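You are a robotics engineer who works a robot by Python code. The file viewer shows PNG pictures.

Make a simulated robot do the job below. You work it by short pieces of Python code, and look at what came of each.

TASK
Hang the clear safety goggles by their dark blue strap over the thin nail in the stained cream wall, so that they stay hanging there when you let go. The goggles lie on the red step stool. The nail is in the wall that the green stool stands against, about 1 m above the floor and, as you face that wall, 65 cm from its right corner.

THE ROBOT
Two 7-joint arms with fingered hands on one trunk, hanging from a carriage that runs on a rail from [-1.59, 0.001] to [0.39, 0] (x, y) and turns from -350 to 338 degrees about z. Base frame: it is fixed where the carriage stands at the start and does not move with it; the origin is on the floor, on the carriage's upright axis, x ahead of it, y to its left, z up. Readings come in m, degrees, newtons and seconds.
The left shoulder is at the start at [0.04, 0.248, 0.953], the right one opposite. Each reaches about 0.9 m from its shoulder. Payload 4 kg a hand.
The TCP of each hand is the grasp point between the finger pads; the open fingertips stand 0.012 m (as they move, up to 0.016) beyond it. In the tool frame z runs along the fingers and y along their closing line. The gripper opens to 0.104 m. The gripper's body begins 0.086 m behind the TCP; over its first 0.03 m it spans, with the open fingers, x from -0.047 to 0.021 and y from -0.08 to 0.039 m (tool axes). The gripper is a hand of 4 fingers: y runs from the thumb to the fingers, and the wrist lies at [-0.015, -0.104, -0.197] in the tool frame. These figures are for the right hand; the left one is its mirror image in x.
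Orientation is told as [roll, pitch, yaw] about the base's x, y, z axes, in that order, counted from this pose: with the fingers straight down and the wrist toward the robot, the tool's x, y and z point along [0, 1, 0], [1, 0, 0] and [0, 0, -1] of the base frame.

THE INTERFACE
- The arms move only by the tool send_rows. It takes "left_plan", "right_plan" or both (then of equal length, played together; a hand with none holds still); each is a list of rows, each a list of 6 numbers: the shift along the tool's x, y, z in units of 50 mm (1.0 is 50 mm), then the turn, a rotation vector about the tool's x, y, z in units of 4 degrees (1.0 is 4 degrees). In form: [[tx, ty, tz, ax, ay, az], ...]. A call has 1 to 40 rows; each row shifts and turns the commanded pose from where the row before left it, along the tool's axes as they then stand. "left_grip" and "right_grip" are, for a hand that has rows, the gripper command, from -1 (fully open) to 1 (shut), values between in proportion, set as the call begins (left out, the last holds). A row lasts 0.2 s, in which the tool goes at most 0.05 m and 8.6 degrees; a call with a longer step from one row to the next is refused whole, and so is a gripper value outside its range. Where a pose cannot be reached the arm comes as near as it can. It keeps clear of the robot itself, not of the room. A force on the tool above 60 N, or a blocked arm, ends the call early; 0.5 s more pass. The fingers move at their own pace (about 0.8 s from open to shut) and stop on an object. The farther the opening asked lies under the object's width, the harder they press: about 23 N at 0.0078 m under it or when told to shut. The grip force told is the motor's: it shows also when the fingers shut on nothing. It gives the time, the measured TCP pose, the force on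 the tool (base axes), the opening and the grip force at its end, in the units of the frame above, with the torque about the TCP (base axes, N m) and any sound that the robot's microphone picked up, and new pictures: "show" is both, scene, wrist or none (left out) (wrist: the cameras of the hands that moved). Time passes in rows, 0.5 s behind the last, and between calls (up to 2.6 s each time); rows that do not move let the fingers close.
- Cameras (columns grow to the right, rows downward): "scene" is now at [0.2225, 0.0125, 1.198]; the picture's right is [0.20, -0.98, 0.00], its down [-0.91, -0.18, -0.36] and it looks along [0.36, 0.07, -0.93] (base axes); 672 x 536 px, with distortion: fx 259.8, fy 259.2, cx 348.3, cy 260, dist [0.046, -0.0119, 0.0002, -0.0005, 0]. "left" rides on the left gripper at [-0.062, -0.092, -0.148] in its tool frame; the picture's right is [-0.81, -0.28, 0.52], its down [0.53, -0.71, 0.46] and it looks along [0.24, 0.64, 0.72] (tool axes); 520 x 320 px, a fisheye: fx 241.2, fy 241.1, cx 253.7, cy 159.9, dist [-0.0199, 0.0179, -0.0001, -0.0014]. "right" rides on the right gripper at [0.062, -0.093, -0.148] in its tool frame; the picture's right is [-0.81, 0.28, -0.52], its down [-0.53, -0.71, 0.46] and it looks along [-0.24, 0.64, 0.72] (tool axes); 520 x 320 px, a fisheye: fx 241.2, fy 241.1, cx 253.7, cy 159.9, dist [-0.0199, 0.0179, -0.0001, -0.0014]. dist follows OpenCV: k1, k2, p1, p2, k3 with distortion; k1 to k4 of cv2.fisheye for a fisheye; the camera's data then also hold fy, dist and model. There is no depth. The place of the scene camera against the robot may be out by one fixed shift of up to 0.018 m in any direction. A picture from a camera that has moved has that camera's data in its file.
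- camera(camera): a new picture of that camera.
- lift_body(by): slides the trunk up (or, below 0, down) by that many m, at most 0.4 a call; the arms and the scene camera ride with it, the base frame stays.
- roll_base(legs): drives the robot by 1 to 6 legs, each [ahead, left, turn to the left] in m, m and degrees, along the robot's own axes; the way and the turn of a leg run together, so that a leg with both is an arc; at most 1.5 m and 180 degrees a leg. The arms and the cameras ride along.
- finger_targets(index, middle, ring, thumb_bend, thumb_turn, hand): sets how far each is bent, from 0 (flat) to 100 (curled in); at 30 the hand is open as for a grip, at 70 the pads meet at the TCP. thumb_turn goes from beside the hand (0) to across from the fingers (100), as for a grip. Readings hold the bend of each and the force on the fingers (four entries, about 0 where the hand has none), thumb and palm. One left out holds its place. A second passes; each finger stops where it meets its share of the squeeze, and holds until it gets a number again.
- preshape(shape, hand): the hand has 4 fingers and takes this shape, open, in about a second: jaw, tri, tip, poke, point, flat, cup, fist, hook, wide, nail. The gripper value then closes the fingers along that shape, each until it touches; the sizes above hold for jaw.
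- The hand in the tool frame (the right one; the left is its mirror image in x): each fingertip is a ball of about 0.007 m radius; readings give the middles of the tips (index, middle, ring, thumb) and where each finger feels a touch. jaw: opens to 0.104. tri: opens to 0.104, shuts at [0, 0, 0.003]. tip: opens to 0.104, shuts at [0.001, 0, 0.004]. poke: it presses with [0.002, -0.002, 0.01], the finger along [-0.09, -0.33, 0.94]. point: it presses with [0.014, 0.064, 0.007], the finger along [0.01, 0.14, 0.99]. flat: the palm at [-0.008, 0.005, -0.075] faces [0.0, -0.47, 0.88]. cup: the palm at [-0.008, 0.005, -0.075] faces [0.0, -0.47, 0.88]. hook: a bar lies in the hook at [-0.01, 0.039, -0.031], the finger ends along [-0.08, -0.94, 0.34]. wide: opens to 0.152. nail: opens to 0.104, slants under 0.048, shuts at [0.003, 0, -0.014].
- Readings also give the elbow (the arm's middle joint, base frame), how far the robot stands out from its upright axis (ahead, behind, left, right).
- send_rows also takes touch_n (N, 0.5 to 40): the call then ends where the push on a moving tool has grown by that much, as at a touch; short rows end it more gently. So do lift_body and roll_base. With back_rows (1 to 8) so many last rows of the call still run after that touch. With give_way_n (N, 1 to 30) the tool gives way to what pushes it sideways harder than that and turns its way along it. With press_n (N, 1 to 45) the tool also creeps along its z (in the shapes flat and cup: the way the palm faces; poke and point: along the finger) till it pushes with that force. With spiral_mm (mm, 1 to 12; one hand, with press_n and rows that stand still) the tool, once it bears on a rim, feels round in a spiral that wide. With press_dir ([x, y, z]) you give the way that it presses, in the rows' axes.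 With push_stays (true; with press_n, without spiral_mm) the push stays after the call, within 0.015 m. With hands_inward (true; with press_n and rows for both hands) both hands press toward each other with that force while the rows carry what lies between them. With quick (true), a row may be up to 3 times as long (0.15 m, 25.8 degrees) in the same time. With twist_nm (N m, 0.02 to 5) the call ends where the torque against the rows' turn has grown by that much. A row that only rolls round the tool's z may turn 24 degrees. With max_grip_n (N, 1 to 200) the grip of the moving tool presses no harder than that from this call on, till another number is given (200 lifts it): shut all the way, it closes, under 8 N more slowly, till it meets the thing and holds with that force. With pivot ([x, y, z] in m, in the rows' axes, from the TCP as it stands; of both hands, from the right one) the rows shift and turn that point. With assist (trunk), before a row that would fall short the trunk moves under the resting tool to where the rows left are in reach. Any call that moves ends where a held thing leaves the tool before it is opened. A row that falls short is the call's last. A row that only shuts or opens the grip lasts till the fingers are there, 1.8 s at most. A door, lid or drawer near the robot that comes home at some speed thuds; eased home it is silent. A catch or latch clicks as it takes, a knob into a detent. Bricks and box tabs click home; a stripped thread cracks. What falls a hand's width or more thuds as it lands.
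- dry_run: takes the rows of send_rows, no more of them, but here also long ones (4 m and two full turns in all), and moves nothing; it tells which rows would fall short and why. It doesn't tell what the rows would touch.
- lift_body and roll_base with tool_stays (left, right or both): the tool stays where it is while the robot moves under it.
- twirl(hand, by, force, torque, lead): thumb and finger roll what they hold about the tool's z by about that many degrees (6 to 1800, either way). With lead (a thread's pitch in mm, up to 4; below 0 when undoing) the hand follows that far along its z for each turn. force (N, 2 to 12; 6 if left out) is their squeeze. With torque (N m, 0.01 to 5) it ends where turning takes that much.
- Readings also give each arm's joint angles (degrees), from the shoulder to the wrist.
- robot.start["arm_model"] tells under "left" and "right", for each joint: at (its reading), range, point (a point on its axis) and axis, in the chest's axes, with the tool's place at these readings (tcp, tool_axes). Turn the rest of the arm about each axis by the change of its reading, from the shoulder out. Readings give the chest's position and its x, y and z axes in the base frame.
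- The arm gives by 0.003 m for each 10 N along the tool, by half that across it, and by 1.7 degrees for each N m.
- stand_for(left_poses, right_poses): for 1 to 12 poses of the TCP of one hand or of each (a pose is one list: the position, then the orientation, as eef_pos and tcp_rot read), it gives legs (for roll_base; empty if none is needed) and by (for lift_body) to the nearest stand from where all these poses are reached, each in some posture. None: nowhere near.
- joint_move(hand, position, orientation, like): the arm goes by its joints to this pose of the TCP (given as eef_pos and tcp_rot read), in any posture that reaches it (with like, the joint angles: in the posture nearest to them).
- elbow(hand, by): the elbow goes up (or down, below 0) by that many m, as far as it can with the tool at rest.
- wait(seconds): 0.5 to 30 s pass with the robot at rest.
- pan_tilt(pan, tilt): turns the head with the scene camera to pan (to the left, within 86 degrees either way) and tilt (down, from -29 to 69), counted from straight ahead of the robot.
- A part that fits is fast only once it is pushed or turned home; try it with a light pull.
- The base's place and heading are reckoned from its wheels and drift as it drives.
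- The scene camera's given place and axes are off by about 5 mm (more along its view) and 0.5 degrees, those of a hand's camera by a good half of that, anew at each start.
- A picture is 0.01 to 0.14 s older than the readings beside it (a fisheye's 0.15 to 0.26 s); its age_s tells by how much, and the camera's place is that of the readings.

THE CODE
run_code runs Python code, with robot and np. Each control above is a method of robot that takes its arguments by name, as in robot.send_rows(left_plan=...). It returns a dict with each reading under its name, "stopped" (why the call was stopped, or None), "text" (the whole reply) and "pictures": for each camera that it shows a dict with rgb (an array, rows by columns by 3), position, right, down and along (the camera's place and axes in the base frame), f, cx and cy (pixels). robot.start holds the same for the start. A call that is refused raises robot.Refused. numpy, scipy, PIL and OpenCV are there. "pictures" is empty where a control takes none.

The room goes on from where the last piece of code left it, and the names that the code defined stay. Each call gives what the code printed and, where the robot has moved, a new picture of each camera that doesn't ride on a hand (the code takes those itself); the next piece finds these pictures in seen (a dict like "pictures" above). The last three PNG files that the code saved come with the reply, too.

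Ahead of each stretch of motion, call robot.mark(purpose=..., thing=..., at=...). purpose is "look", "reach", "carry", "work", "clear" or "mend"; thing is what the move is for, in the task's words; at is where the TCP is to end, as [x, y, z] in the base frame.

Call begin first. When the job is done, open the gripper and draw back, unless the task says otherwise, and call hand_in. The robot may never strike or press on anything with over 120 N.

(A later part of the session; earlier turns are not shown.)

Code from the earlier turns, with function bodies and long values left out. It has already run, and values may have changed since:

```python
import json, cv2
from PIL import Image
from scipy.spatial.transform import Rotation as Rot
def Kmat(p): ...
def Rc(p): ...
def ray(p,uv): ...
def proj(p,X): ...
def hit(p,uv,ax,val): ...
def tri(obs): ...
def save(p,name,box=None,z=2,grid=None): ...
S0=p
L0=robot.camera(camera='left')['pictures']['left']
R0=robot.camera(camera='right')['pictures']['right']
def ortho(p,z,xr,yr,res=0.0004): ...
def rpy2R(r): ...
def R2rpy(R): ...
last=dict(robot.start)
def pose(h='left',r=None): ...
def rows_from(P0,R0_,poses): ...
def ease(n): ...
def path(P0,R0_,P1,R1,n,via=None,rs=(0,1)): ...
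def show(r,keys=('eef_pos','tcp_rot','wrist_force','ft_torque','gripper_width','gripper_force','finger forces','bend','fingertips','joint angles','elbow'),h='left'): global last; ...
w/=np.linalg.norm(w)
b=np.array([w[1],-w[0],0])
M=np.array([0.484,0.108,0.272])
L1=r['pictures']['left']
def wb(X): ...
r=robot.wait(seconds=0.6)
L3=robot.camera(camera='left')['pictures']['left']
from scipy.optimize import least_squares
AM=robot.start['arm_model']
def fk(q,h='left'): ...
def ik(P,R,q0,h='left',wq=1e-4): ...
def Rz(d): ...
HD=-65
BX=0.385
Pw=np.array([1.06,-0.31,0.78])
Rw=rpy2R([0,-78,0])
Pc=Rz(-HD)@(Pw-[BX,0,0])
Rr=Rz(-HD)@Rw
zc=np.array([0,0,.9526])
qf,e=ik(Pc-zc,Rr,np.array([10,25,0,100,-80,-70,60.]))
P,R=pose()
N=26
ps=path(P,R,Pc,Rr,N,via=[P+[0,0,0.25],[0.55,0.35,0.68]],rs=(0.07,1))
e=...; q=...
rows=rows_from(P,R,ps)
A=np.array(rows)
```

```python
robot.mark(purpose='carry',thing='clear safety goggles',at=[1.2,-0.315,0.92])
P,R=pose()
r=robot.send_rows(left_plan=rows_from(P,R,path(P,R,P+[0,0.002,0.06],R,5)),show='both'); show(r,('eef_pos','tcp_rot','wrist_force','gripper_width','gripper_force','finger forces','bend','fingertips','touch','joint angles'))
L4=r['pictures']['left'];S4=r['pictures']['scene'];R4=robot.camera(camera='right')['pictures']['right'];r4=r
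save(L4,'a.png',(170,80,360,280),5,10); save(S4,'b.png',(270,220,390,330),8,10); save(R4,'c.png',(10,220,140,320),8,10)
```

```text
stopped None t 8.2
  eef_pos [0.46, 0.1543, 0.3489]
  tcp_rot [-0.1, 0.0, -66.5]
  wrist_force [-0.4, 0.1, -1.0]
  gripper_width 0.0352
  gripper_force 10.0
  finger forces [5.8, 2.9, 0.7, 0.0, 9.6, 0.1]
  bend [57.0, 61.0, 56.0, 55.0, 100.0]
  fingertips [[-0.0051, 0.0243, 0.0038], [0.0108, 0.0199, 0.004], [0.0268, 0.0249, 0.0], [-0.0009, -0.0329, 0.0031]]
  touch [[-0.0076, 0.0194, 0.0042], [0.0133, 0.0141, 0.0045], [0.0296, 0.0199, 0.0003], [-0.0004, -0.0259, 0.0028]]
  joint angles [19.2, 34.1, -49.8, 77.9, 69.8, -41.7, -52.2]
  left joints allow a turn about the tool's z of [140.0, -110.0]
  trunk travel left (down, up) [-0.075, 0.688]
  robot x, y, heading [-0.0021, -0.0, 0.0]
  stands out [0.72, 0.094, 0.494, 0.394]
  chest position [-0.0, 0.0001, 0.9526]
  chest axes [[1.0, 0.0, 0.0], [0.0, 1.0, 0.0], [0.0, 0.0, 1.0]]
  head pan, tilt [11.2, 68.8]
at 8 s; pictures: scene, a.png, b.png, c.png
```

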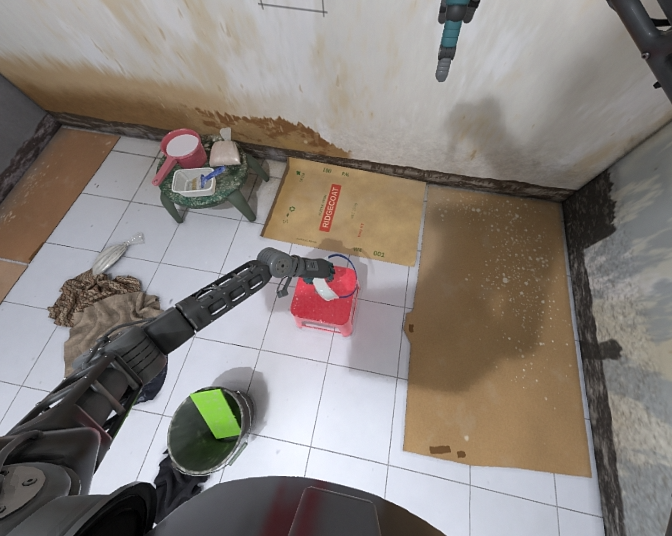

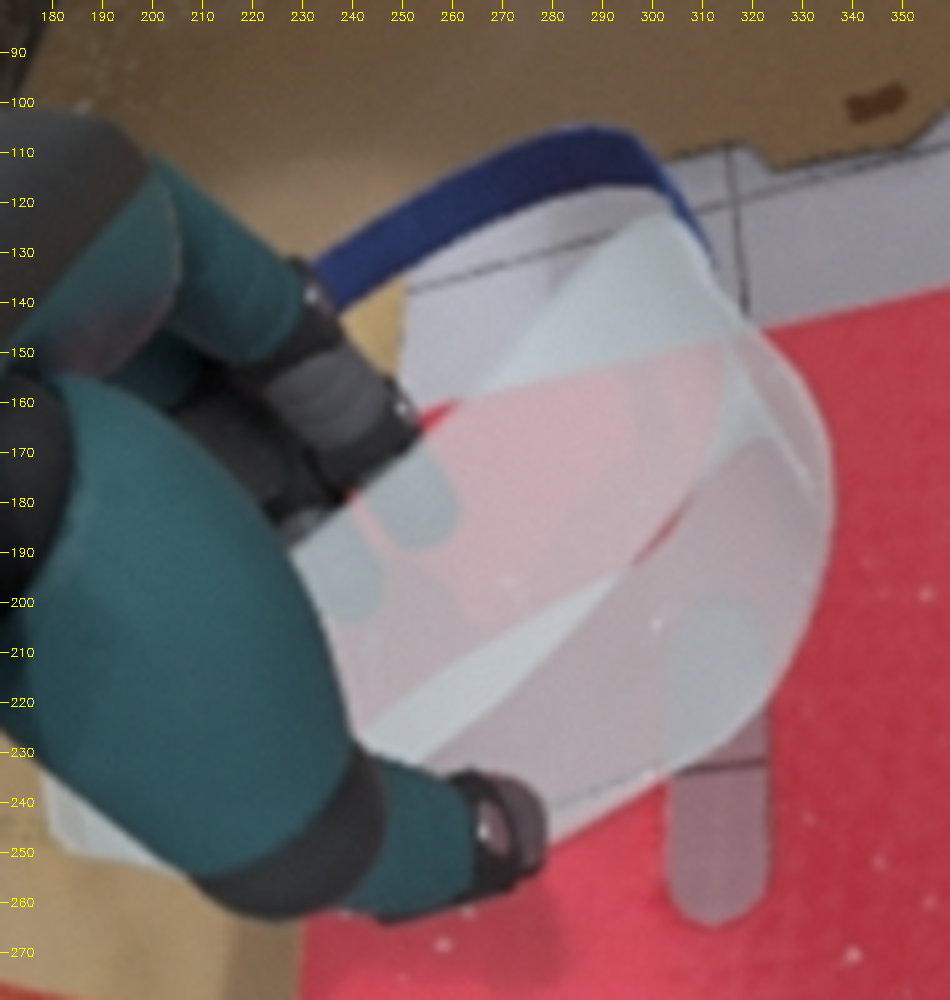

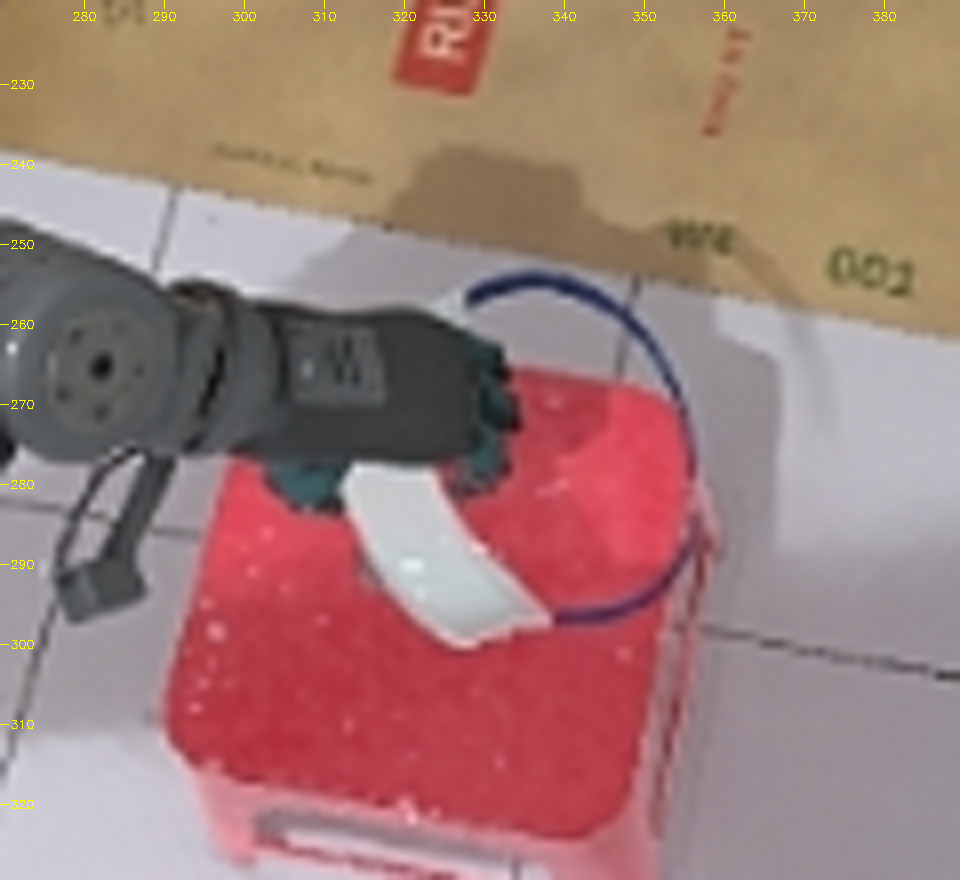

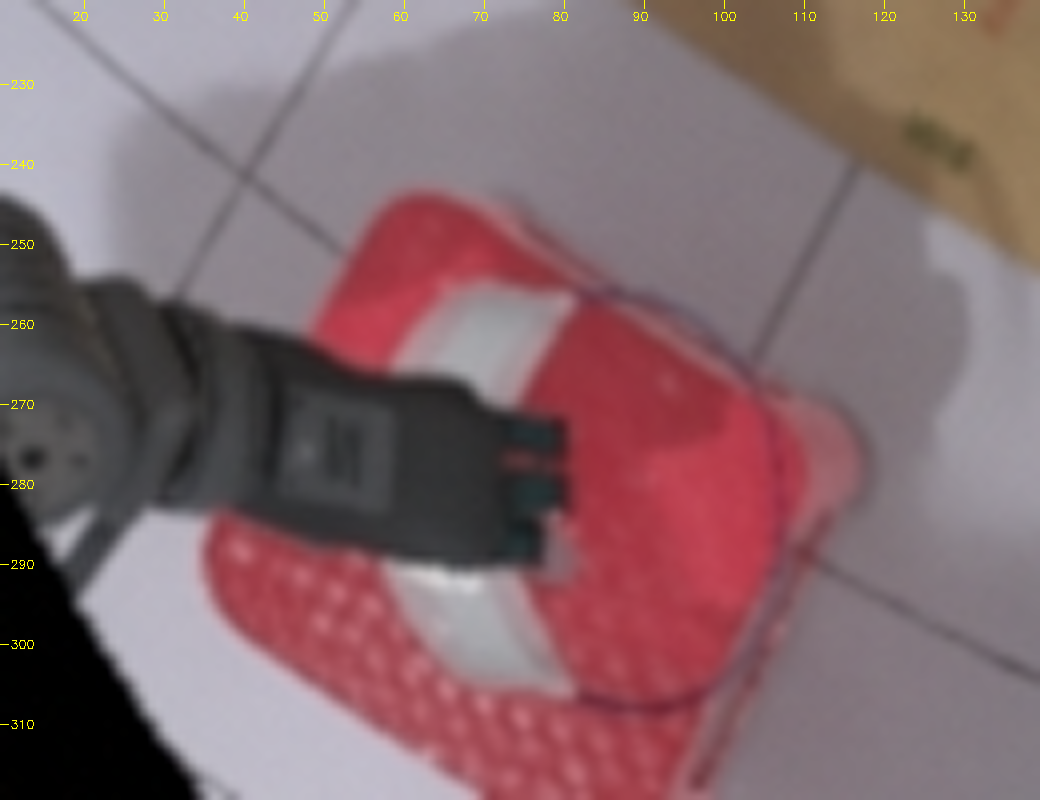

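```python
P,R=pose(); e0=np.array(last['left_tcp_rot']); e1=np.array([0,-78,65.])
N=25; s=ease(N)
pp=path(P,R,Pc,Rr,N,via=[P+[0.01,0.03,0.22],[0.58,0.36,0.70]])
ps=[(a,rpy2R(e0+(e1-e0)*t)) for (a,_),t in zip(pp,s)]
q=np.array(last['left_joint angles'])
for i,(a,Ra) in enumerate(ps):
    q,e=ik(a-zc,Ra,q)
    if i%3==0: print(a,np.round(R2rpy(Ra)),np.round(q),round(e,4))
rows=rows_from(P,R,ps); A=np.array(rows); mx=np.linalg.norm(A[:,3:],axis=1).max()*4; print(np.linalg.norm(A[:,:3],axis=1).max(),mx)
d=robot.dry_run(left_plan=rows)['text'];print(d)
if d.startswith('every row') and mx<8.6:
    r=robot.send_rows(left_plan=rows,show='both'); show(r,('eef_pos','tcp_rot','wrist_force','gripper_width','gripper_force','finger forces','touch','joint angles','elbow'))
    L5=r['pictures']['left'];S5=r['pictures']['scene'];r5=r
    save(L5,'a.png',None,2.5,50)
```

```text
[0.4606 0.1559 0.3598] [ -0.  -1. -64.] [ 18.  36. -49.  81.  69. -41. -50.] 0.0
[0.4655 0.1668 0.41  ] [ -0.  -8. -54.] [ 11.  42. -42.  93.  65. -35. -36.] 0.0
[0.4782 0.1921 0.4793] [ -0. -17. -38.] [ -2.  44. -27. 106.  49. -29. -15.] 0.0
[0.5    0.2355 0.5559] [ -0. -28. -19.] [-16.  29.  -6. 118.  27. -30.  -1.] 0.0
[0.5264 0.2939 0.6283] [ -0. -41.   3.] [-17.   6.   6. 124.   5. -29.   3.] 0.0
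[0.5497 0.3575 0.6888] [ -0. -54.  24.] [ -8. -19.  15. 122. -17. -17.   1.] 0.0
[0.5635 0.4146 0.734 ] [ -0. -65.  42.] [ -1. -17.  14. 115. -91. -22.  68.] 0.0
[0.5674 0.4566 0.7638] [ -0. -73.  56.] [   5.   -9.   11.  106. -109.  -40.   84.] 0.0
[0.5662 0.4807 0.78  ] [  0. -78.  65.] [  10.   -6.   11.   99. -116.  -49.   87.] 0.0
0.6487112943856292 8.38217894867573
every row is in reach
left fingertips at the last pose, as now bent (base frame): [[0.574, 0.486, 0.803], [0.558, 0.492, 0.798], [0.542, 0.497, 0.805], [0.564, 0.477, 0.747]]
stopped None t 14.7
  eef_pos [0.5647, 0.4805, 0.7802]
  tcp_rot [-0.2, -78.1, 65.5]
  wrist_force [0.3, -0.4, -1.4]
  gripper_width 0.0347
  gripper_force 10.5
  finger forces [5.9, 2.8, 1.0, 0.0, 9.9, 0.1]
  touch [[-0.0073, 0.019, 0.0035], [0.0131, 0.0142, 0.0042], [0.0276, 0.0212, 0.0005], [0.0013, -0.0266, 0.0031]]
  joint angles [8.5, 13.0, -3.5, 99.8, -96.3, -66.1, 81.4]
  elbow [0.1167, 0.3209, 0.6448]
  left joints allow a turn about the tool's z of [270.0, -120.0]
  trunk travel left (down, up) [-0.075, 0.688]
  robot x, y, heading [-0.0021, -0.0, 0.0]
  stands out [0.72, 0.094, 0.508, 0.394]
  chest position [0.0004, 0.0, 0.9513]
  chest axes [[1.0, 0.0, 0.0002], [0.0, 1.0, 0.0], [-0.0002, 0.0, 1.0]]
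  head pan, tilt [11.2, 68.8]
at 15 s; pictures: scene, a.png
```

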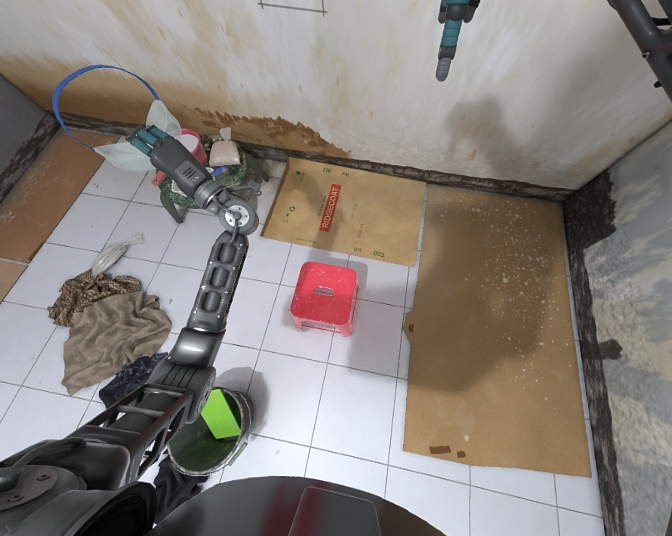

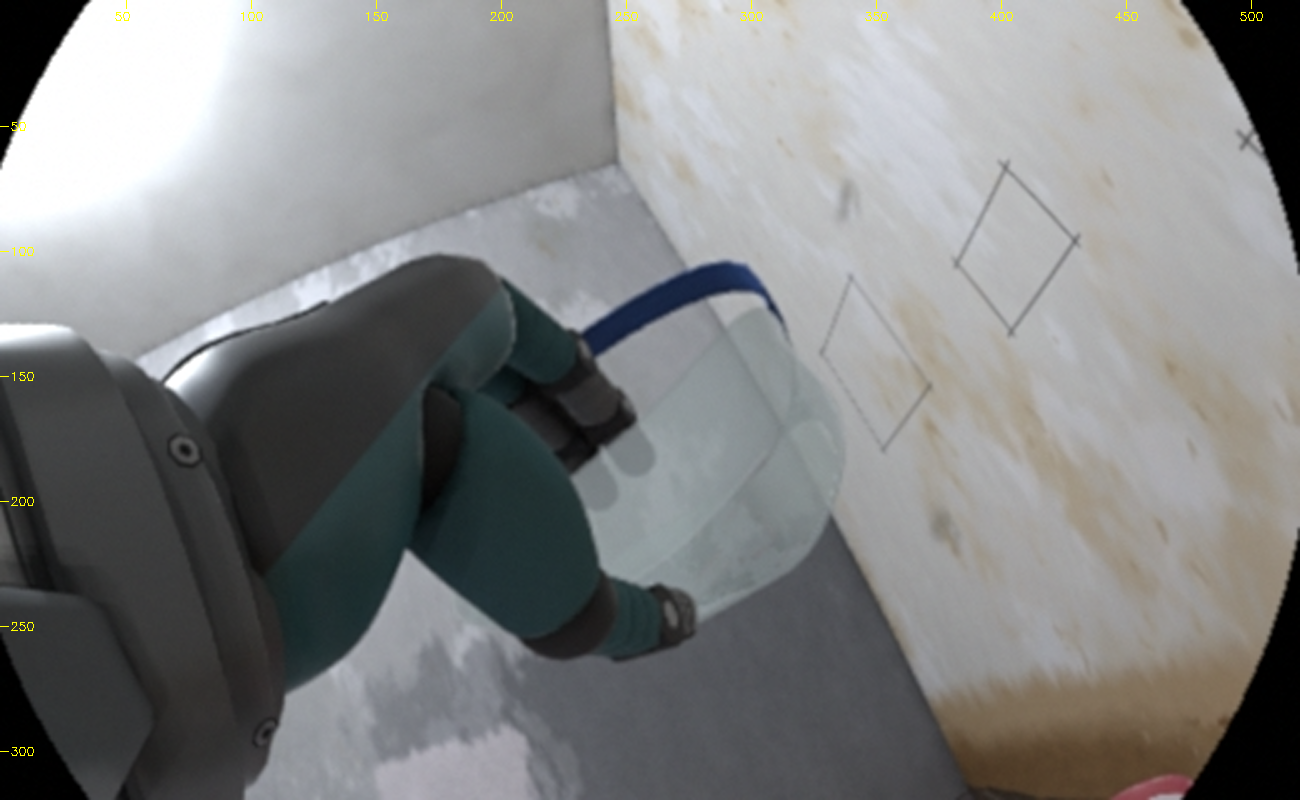

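```python
robot.mark(purpose='carry',thing='clear safety goggles',at=[1.06,-0.31,0.78])
c,s_=np.cos(np.radians(65)),np.sin(np.radians(65))
r=robot.roll_base(legs=[[0,0,-65],[0.385*c,0.385*s_,0]]); show(r,('eef_pos','tcp_rot','gripper_force','finger forces'))
S6a=r['pictures']['scene']
robot.mark(purpose='look',thing='thin nail',at=list(r['left_eef_pos']))
r=robot.pan_tilt(pan=48,tilt=24); show(r,('eef_pos','tcp_rot'))
S6=r['pictures']['scene']; L6=robot.camera(camera='left')['pictures']['left']; R6=robot.camera(camera='right')['pictures']['right']; r6=r
print(S6['position'],proj(S6,[1.25,-0.315,1.02]),proj(L6,[1.25,-0.315,1.02]))
save(S6,'a.png',None,2,50); save(L6,'b.png',None,2.5,50); save(R6,'c.png',None,2,50)
```

```text
stopped None t 20.3
  eef_pos [1.0692, -0.293, 0.7803]
  tcp_rot [-0.2, -78.0, 1.7]
  gripper_force 10.2
  finger forces [5.9, 2.9, 0.8, 0.0, 9.7, 0.0]
  trunk travel left (down, up) [-0.074, 0.689]
  robot x, y, heading [0.3867, -0.001, -63.3]
  stands out [0.72, 0.094, 0.51, 0.393]
  chest position [0.387, -0.0008, 0.9518]
  chest axes [[0.4449, -0.8956, 0.0005], [0.8956, 0.4449, 0.0008], [-0.0009, 0.0001, 1.0]]
  head pan, tilt [11.2, 68.8]
stopped None t 21.8
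  eef_pos [1.0675, -0.2922, 0.7811]
  tcp_rot [-0.1, -78.0, 1.7]
  trunk travel left (down, up) [-0.074, 0.689]
  robot x, y, heading [0.3869, -0.0011, -63.3]
  stands out [0.72, 0.094, 0.509, 0.394]
  chest position [0.3853, -0.0002, 0.9518]
  chest axes [[0.4448, -0.8957, 0.0], [0.8957, 0.4448, 0.0], [0.0, 0.0, 1.0]]
  head pan, tilt [48.1, 24.0]
[ 0.5649 -0.174   1.2698] [331.523  240.3817] [261.2155  99.0697]
at 22 s; pictures: scene, a.png, b.png, c.png
```

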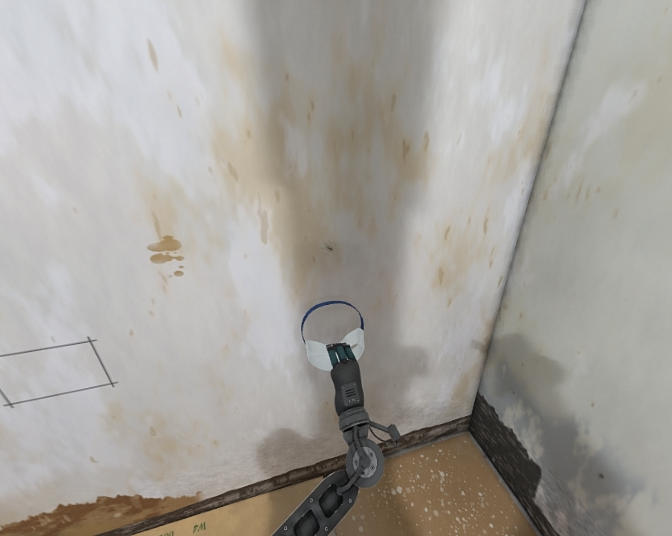

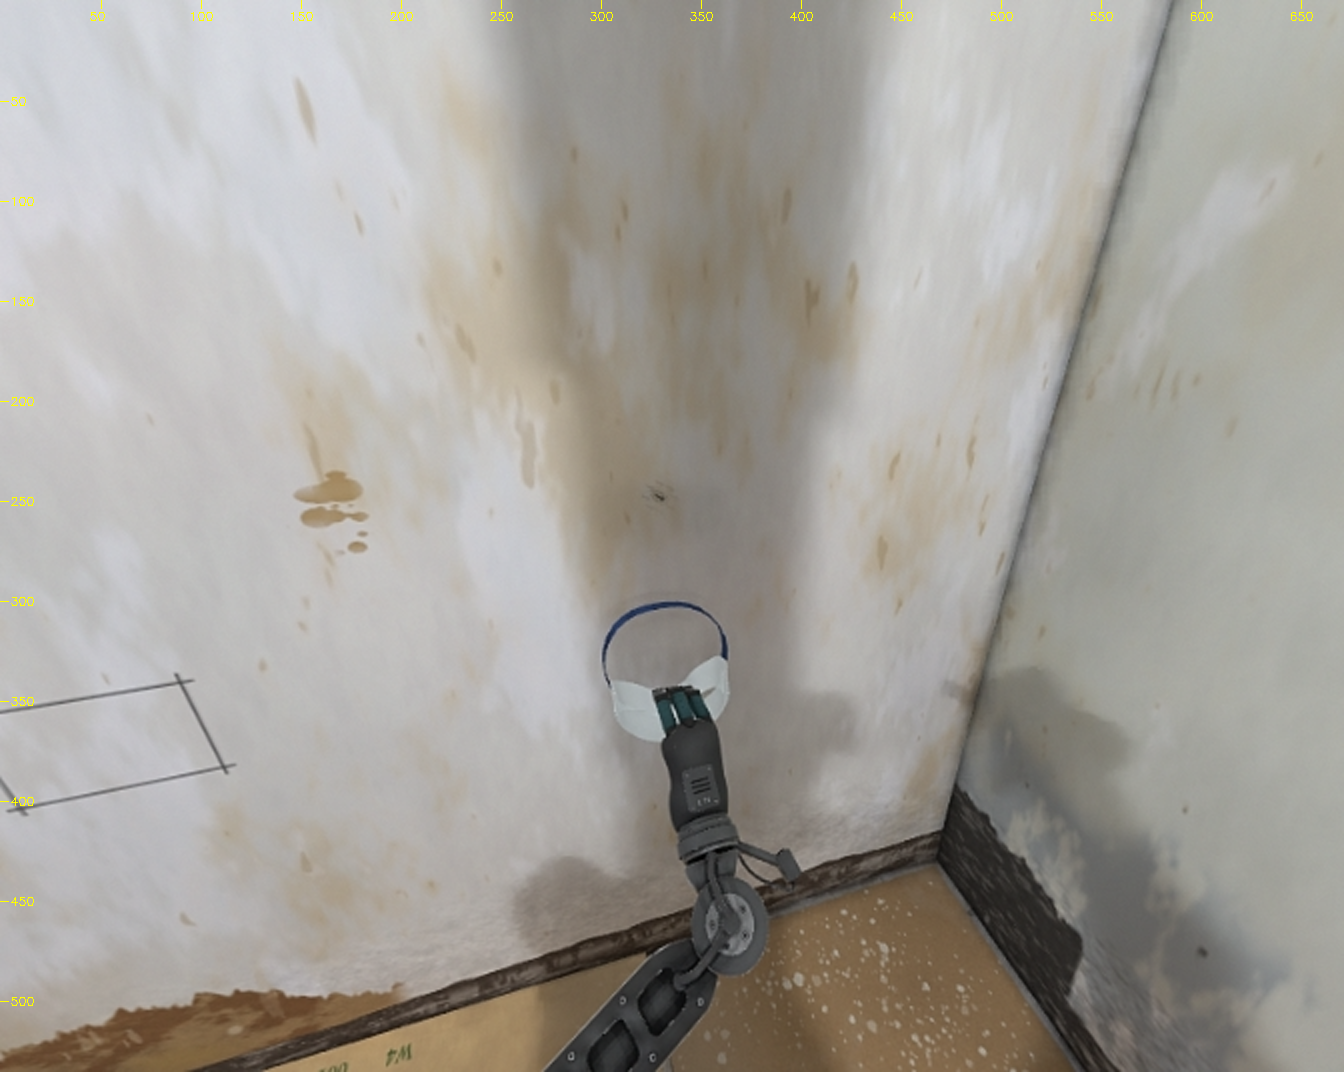

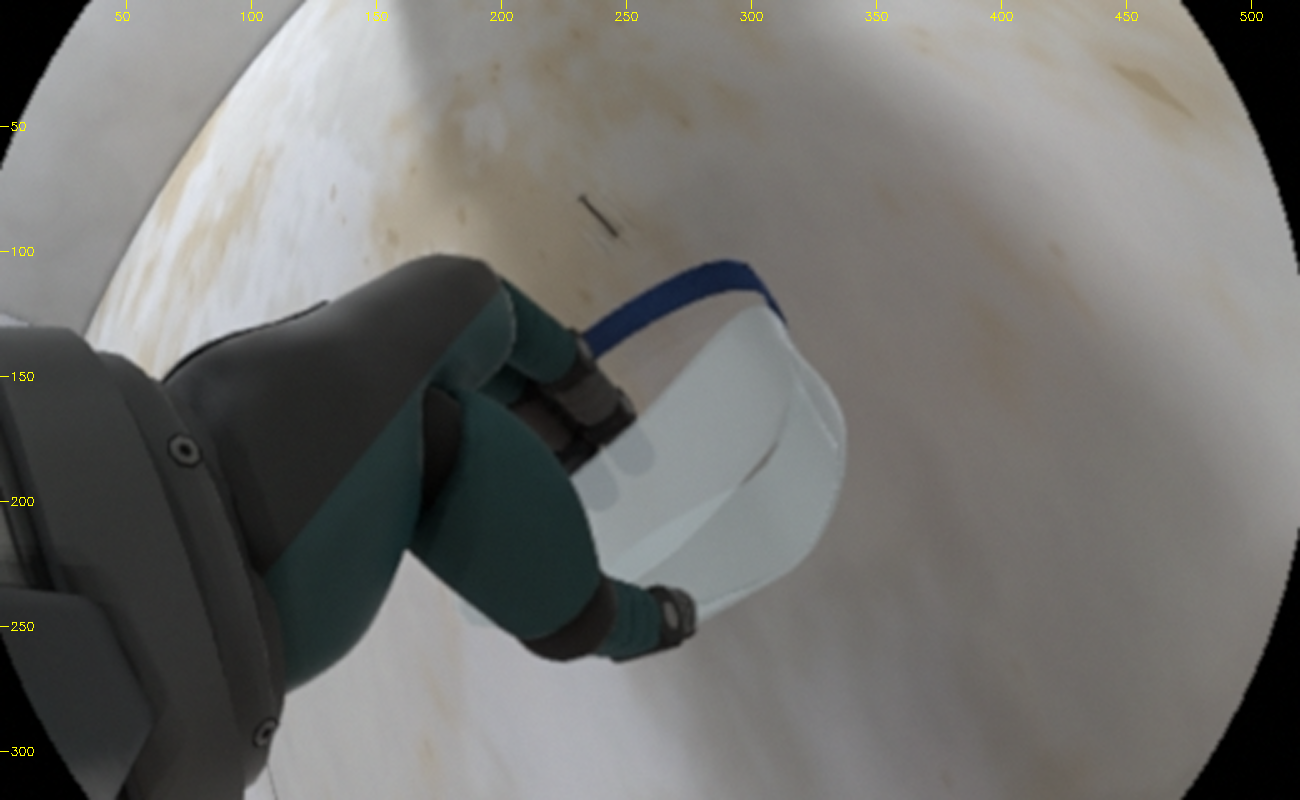

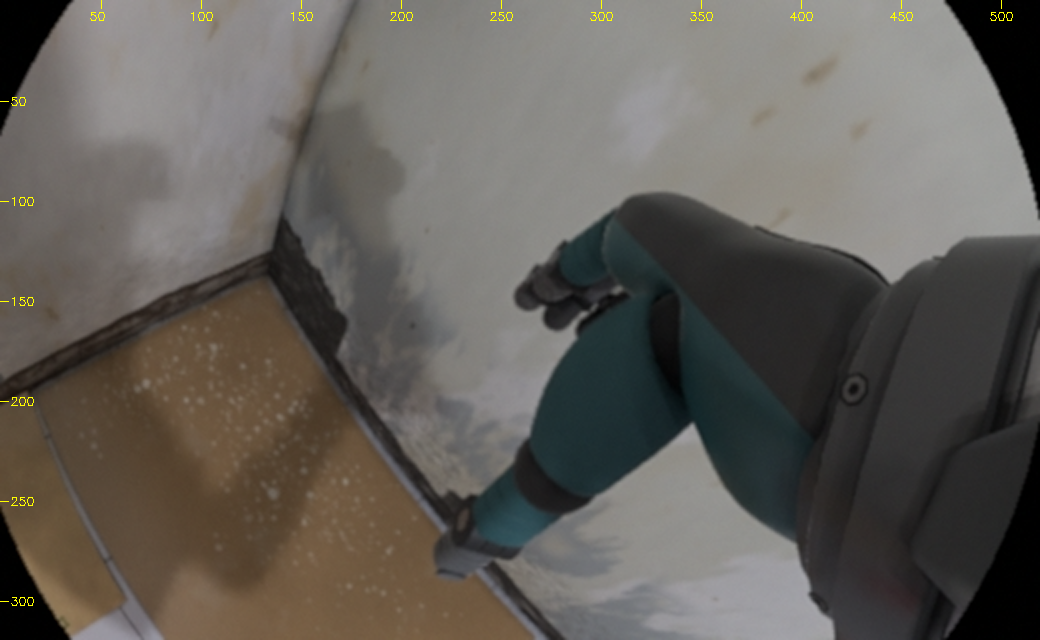

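```python
def avg(cam,n=5):
    ps=[robot.camera(camera=cam)['pictures'][cam] for _ in range(n)]
    p=dict(ps[-1]); p['rgb']=np.mean([q['rgb'].astype(float) for q in ps],0).round().astype(np.uint8); return p
S6=avg('scene');L6=avg('left')
print(S6['position'],L6['position'])
save(S6,'a.png',(305,228,355,268),18,5); save(L6,'b.png',(215,65,265,110),18,5); save(S6,'c.png',(290,290,380,380),11,10)
```

```text
[ 0.5649 -0.174   1.2698] [ 0.9046 -0.3607  0.7211]
at 22 s; pictures: a.png, b.png, c.png
```

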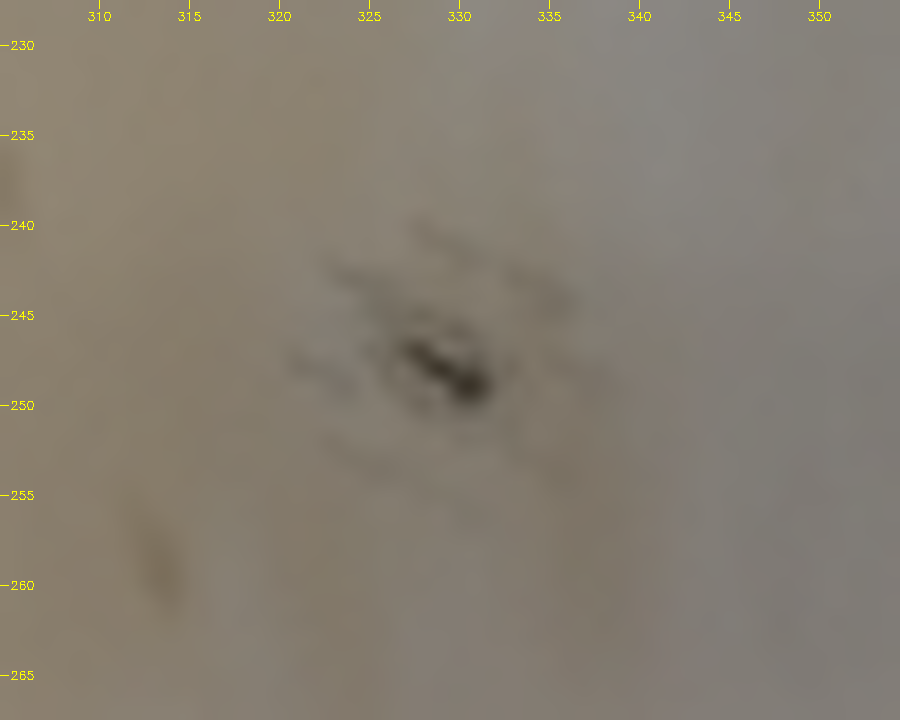

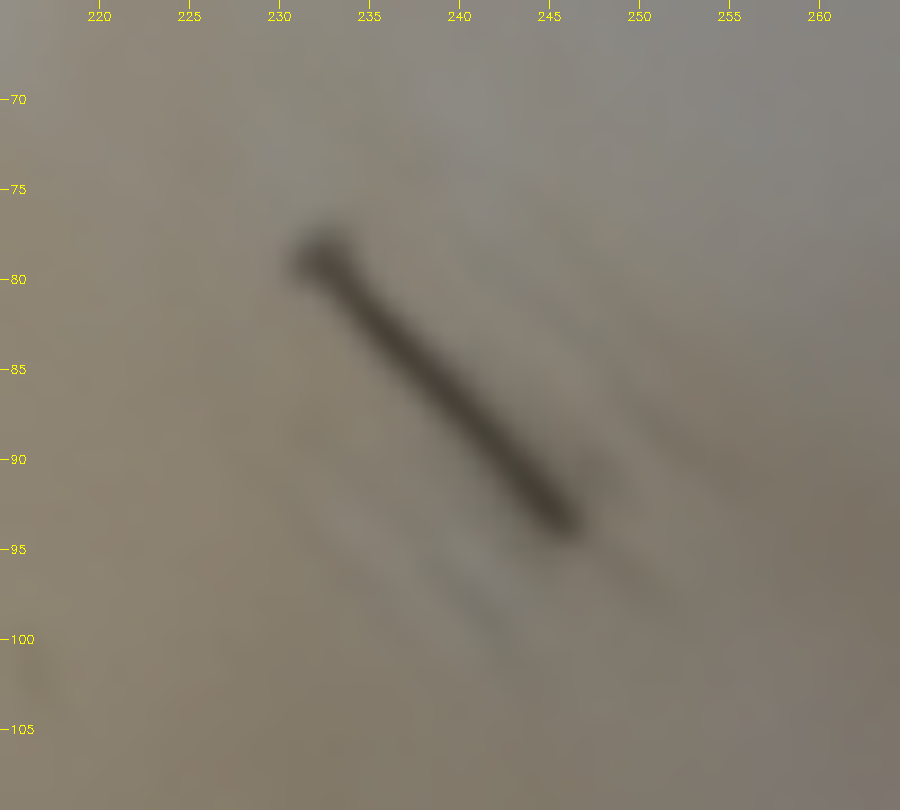

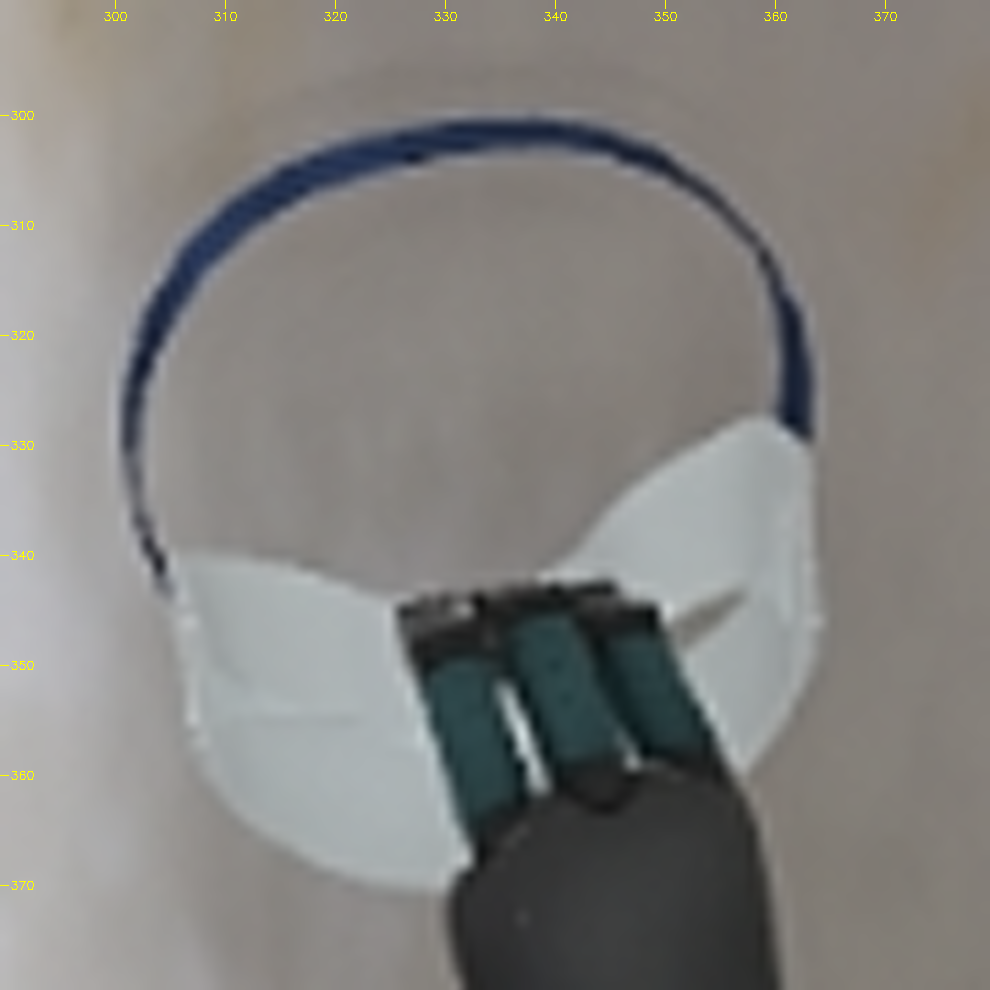

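```python
Hd,e=tri([(S6,(330.5,248.8)),(L6,(232.3,78.9))]);print('head',Hd,e)
Ft,e=tri([(S6,(327.4,247.0)),(L6,(246.1,93.9))]);print('foot',Ft,e)
print(Hd-Ft,np.linalg.norm(Hd-Ft)); print('R0 proj',proj(R0,Hd),proj(R0,Ft))
def bluepix(p,box):
    x0,y0,x1,y1=box; im=p['rgb'][y0:y1,x0:x1].astype(float)
    m=(im[...,2]-im[...,0]>14)&(im[...,2]-im[...,1]>14)&(im[...,0]<95)&(im[...,1]<100)
    v,u=np.nonzero(m); return np.c_[u+x0,v+y0].astype(float)
def strap(sh,n=120):
    a,h,b0,pw=sh
    t0=np.arcsin(np.clip(-b0/h,-1,1)); t=np.linspace(t0-0.05,np.pi-t0+0.05,n)
    return np.c_[a*np.sign(np.cos(t))*np.abs(np.cos(t))**(2/pw), b0+h*np.sign(np.sin(t))*np.abs(np.sin(t))**(2/pw), np.zeros(n)]
def dline(U,C):
    A=C[:-1];D=C[1:]-A; t=np.clip(((U[:,None]-A)*D).sum(-1)/(D*D).sum(-1),0,1)
    V=U[:,None]-(A+t[...,None]*D); d=np.linalg.norm(V,axis=-1); i=d.argmin(1); k=np.arange(len(U))
    return d[k,i]*np.sign(D[i,0]*V[k,i,1]-D[i,1]*V[k,i,0])
obs0=[(L0,(285,68,390,135),'L'),(L1,(254,120,335,160),'L'),(S0,(330,255,362,308),'S')]
obsH=[(L4,r4,(238,100,315,138),'L'),(L6,r6,(238,100,315,138),'L'),(S4,r4,(326,248,360,300),'S'),(S5,r5,(45,58,165,150),'S'),(S6,r6,(295,295,368,342),'S')]
pix0=[bluepix(p,bx) for p,bx,_ in obs0]; pixH=[bluepix(p,bx) for p,_,bx,_ in obsH]
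print([len(u) for u in pix0+pixH])
def corr(p,x,kind):
    if kind!='S': return p
    q=dict(p); Rr=Rc(p)@Rot.from_rotvec(x[3:6]).as_matrix(); q['position']=p['position']+Rc(p)@x[:3]
    q['right'],q['down'],q['along']=Rr.T; return q
Rg0=np.stack([w,b,[0,0,-1.]],1)
def unpack(x):
    return x[:4], M+x[4:7], Rg0@Rot.from_rotvec([0,0,x[7]]).as_matrix(), x[8:11], Rot.from_rotvec(x[11:14]).as_matrix(), x[14:20]
def res(x):
    sh,M0,Rm,tH,RH,cx=unpack(x); C=strap(sh); out=[]
    for (p,_,k),U in zip(obs0,pix0): out.append(dline(U,proj(corr(p,cx,k),C@Rm.T+M0))*np.sqrt(30/len(U)))
    for (p,rr,_,k),U in zip(obsH,pixH):
        P,R=pose('left',rr); out.append(dline(U,proj(corr(p,cx,k),(C@RH.T+tH)@R.T+P))*np.sqrt(30/len(U)))
    # junction points
    J=np.array([C[1],C[-2]])
    Cj=strap(sh); t0=np.arcsin(-sh[2]/sh[1]); aw=sh[0]*abs(np.cos(t0))**(2/sh[3]); J=np.array([[aw,0,0],[-aw,0,0]])
    Jw=J@Rm.T+M0
    out+= [(proj(L0,Jw)-[(291,94),(366.5,126)]).ravel(),(proj(R0,Jw)-[(86,260.5),(84.5,306)]).ravel(),(proj(corr(S0,cx,'S'),Jw)-[(331.8,263.5),(339.5,302)]).ravel()]
    P,R=pose('left',r6); out.append((proj(corr(S6,cx,'S'),(J@RH.T+tH)@R.T+P)-[(304.7,343),(361.7,329)]).ravel())
    P,R=pose('left',r4); Jw=(J@RH.T+tH)@R.T+P
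    out.append((proj(corr(S4,cx,'S'),Jw)-[(327.7,256.8),(338.5,296.8)]).ravel()); out.append((proj(R4,Jw)-[(81.5,256),(81.5,306)]).ravel())
    out.append(cx[:3]/0.008);out.append(cx[3:]/0.009)
    return np.concatenate(out)
x0=np.r_[0.078,0.05,0.02,2.1, 0,0,0,0, 0.005,0.05,0.018,0,0,0, np.zeros(6)]
sol=least_squares(res,x0,x_scale=np.r_[.01,.01,.01,.3,.01,.01,.01,.1,.01,.01,.01,.1,.1,.1,[.01]*6])
sh,M0,Rm,tH,RH,cx=unpack(sol.x); print('shape',sh,'M0',M0,'tH',tH,'rot deg',np.degrees(sol.x[11:14]),'cam',cx[:3],np.degrees(cx[3:]))
C=strap(sh); CT=C@RH.T+tH; print('apex in tool',CT[60]); print(np.round(res(sol.x)[-30:],1))
S6c=corr(S6,cx,'S')
print('head',tri([(S6c,(330.5,248.8)),(L6,(232.3,78.9))]));print('foot',tri([(S6c,(327.4,247.0)),(L6,(246.1,93.9))]))
def overlay(p,name,box,z,curves=(),pts=()):
    x0,y0,x1,y1=box; c=cv2.resize(np.ascontiguousarray(p['rgb'][y0:y1,x0:x1]),None,fx=z,fy=z,interpolation=cv2.INTER_CUBIC)
    for X in curves: cv2.polylines(c,[((proj(p,X)-[x0,y0]+.5)*z).astype(np.int32)],False,(255,255,0),1)
    for X in pts: cv2.circle(c,tuple(int(v) for v in (proj(p,X)-[x0,y0]+.5)*z),4,(255,0,0),1)
    Image.fromarray(c).save(name)
def edges(P,R): return [((C+[0,0,s])@RH.T+tH)@R.T+P for s in (-.0075,.0075)]
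P,R=pose('left',r6); overlay(S6c,'a.png',(290,290,380,380),10,edges(P,R)); overlay(L6,'b.png',(170,80,360,280),5,edges(P,R))
overlay(corr(S5,cx,'S'),'c.png',(40,50,200,190),6,edges(*pose('left',r5)))
```

```text
head [ 1.1724 -0.2989  1.0266] [array([ 1.2, -0.4]), array([-1.2,  1.5])]
foot [ 1.2121 -0.2987  1.0168] [array([ 1.2, -0.4]), array([-1.2,  1.5])]
[-0.0397 -0.0002  0.0097] 0.040889736632318346
R0 proj [391.3134  76.269 ] [386.2519  72.1896]
[748, 670, 30, 838, 808, 55, 601, 166]
shape [0.0806 0.0524 0.0197 2.3606] M0 [0.4852 0.1111 0.2618] tH [0.01   0.0505 0.0176] rot deg [15.6022 -0.3487 -0.631 ] cam [0.0012 0.0136 0.0035] [0.951  0.0307 0.7363]
apex in tool [0.0082 0.1199 0.037 ]
[ 0.7  5.1 -1.5  4.4 -0.4 -0.4 -0.7 -1.2 -0.1  0.7  0.8  0.1 -0.8 -5.  -0.4 -3.7  2.7 -0.6  1.2 -0.7  1.8  0.9 -0.  -0.3  0.2  1.7  0.4  1.8  0.1  1.4]
head (array([ 1.1705, -0.3   ,  1.0246]), [array([ 0.9, -0.3]), array([-0.9,  1.2])])
foot (array([ 1.2105, -0.2999,  1.0155]), [array([ 0.9, -0.3]), array([-0.9,  1.1])])
at 22 s; pictures: a.png, b.png, c.png
```

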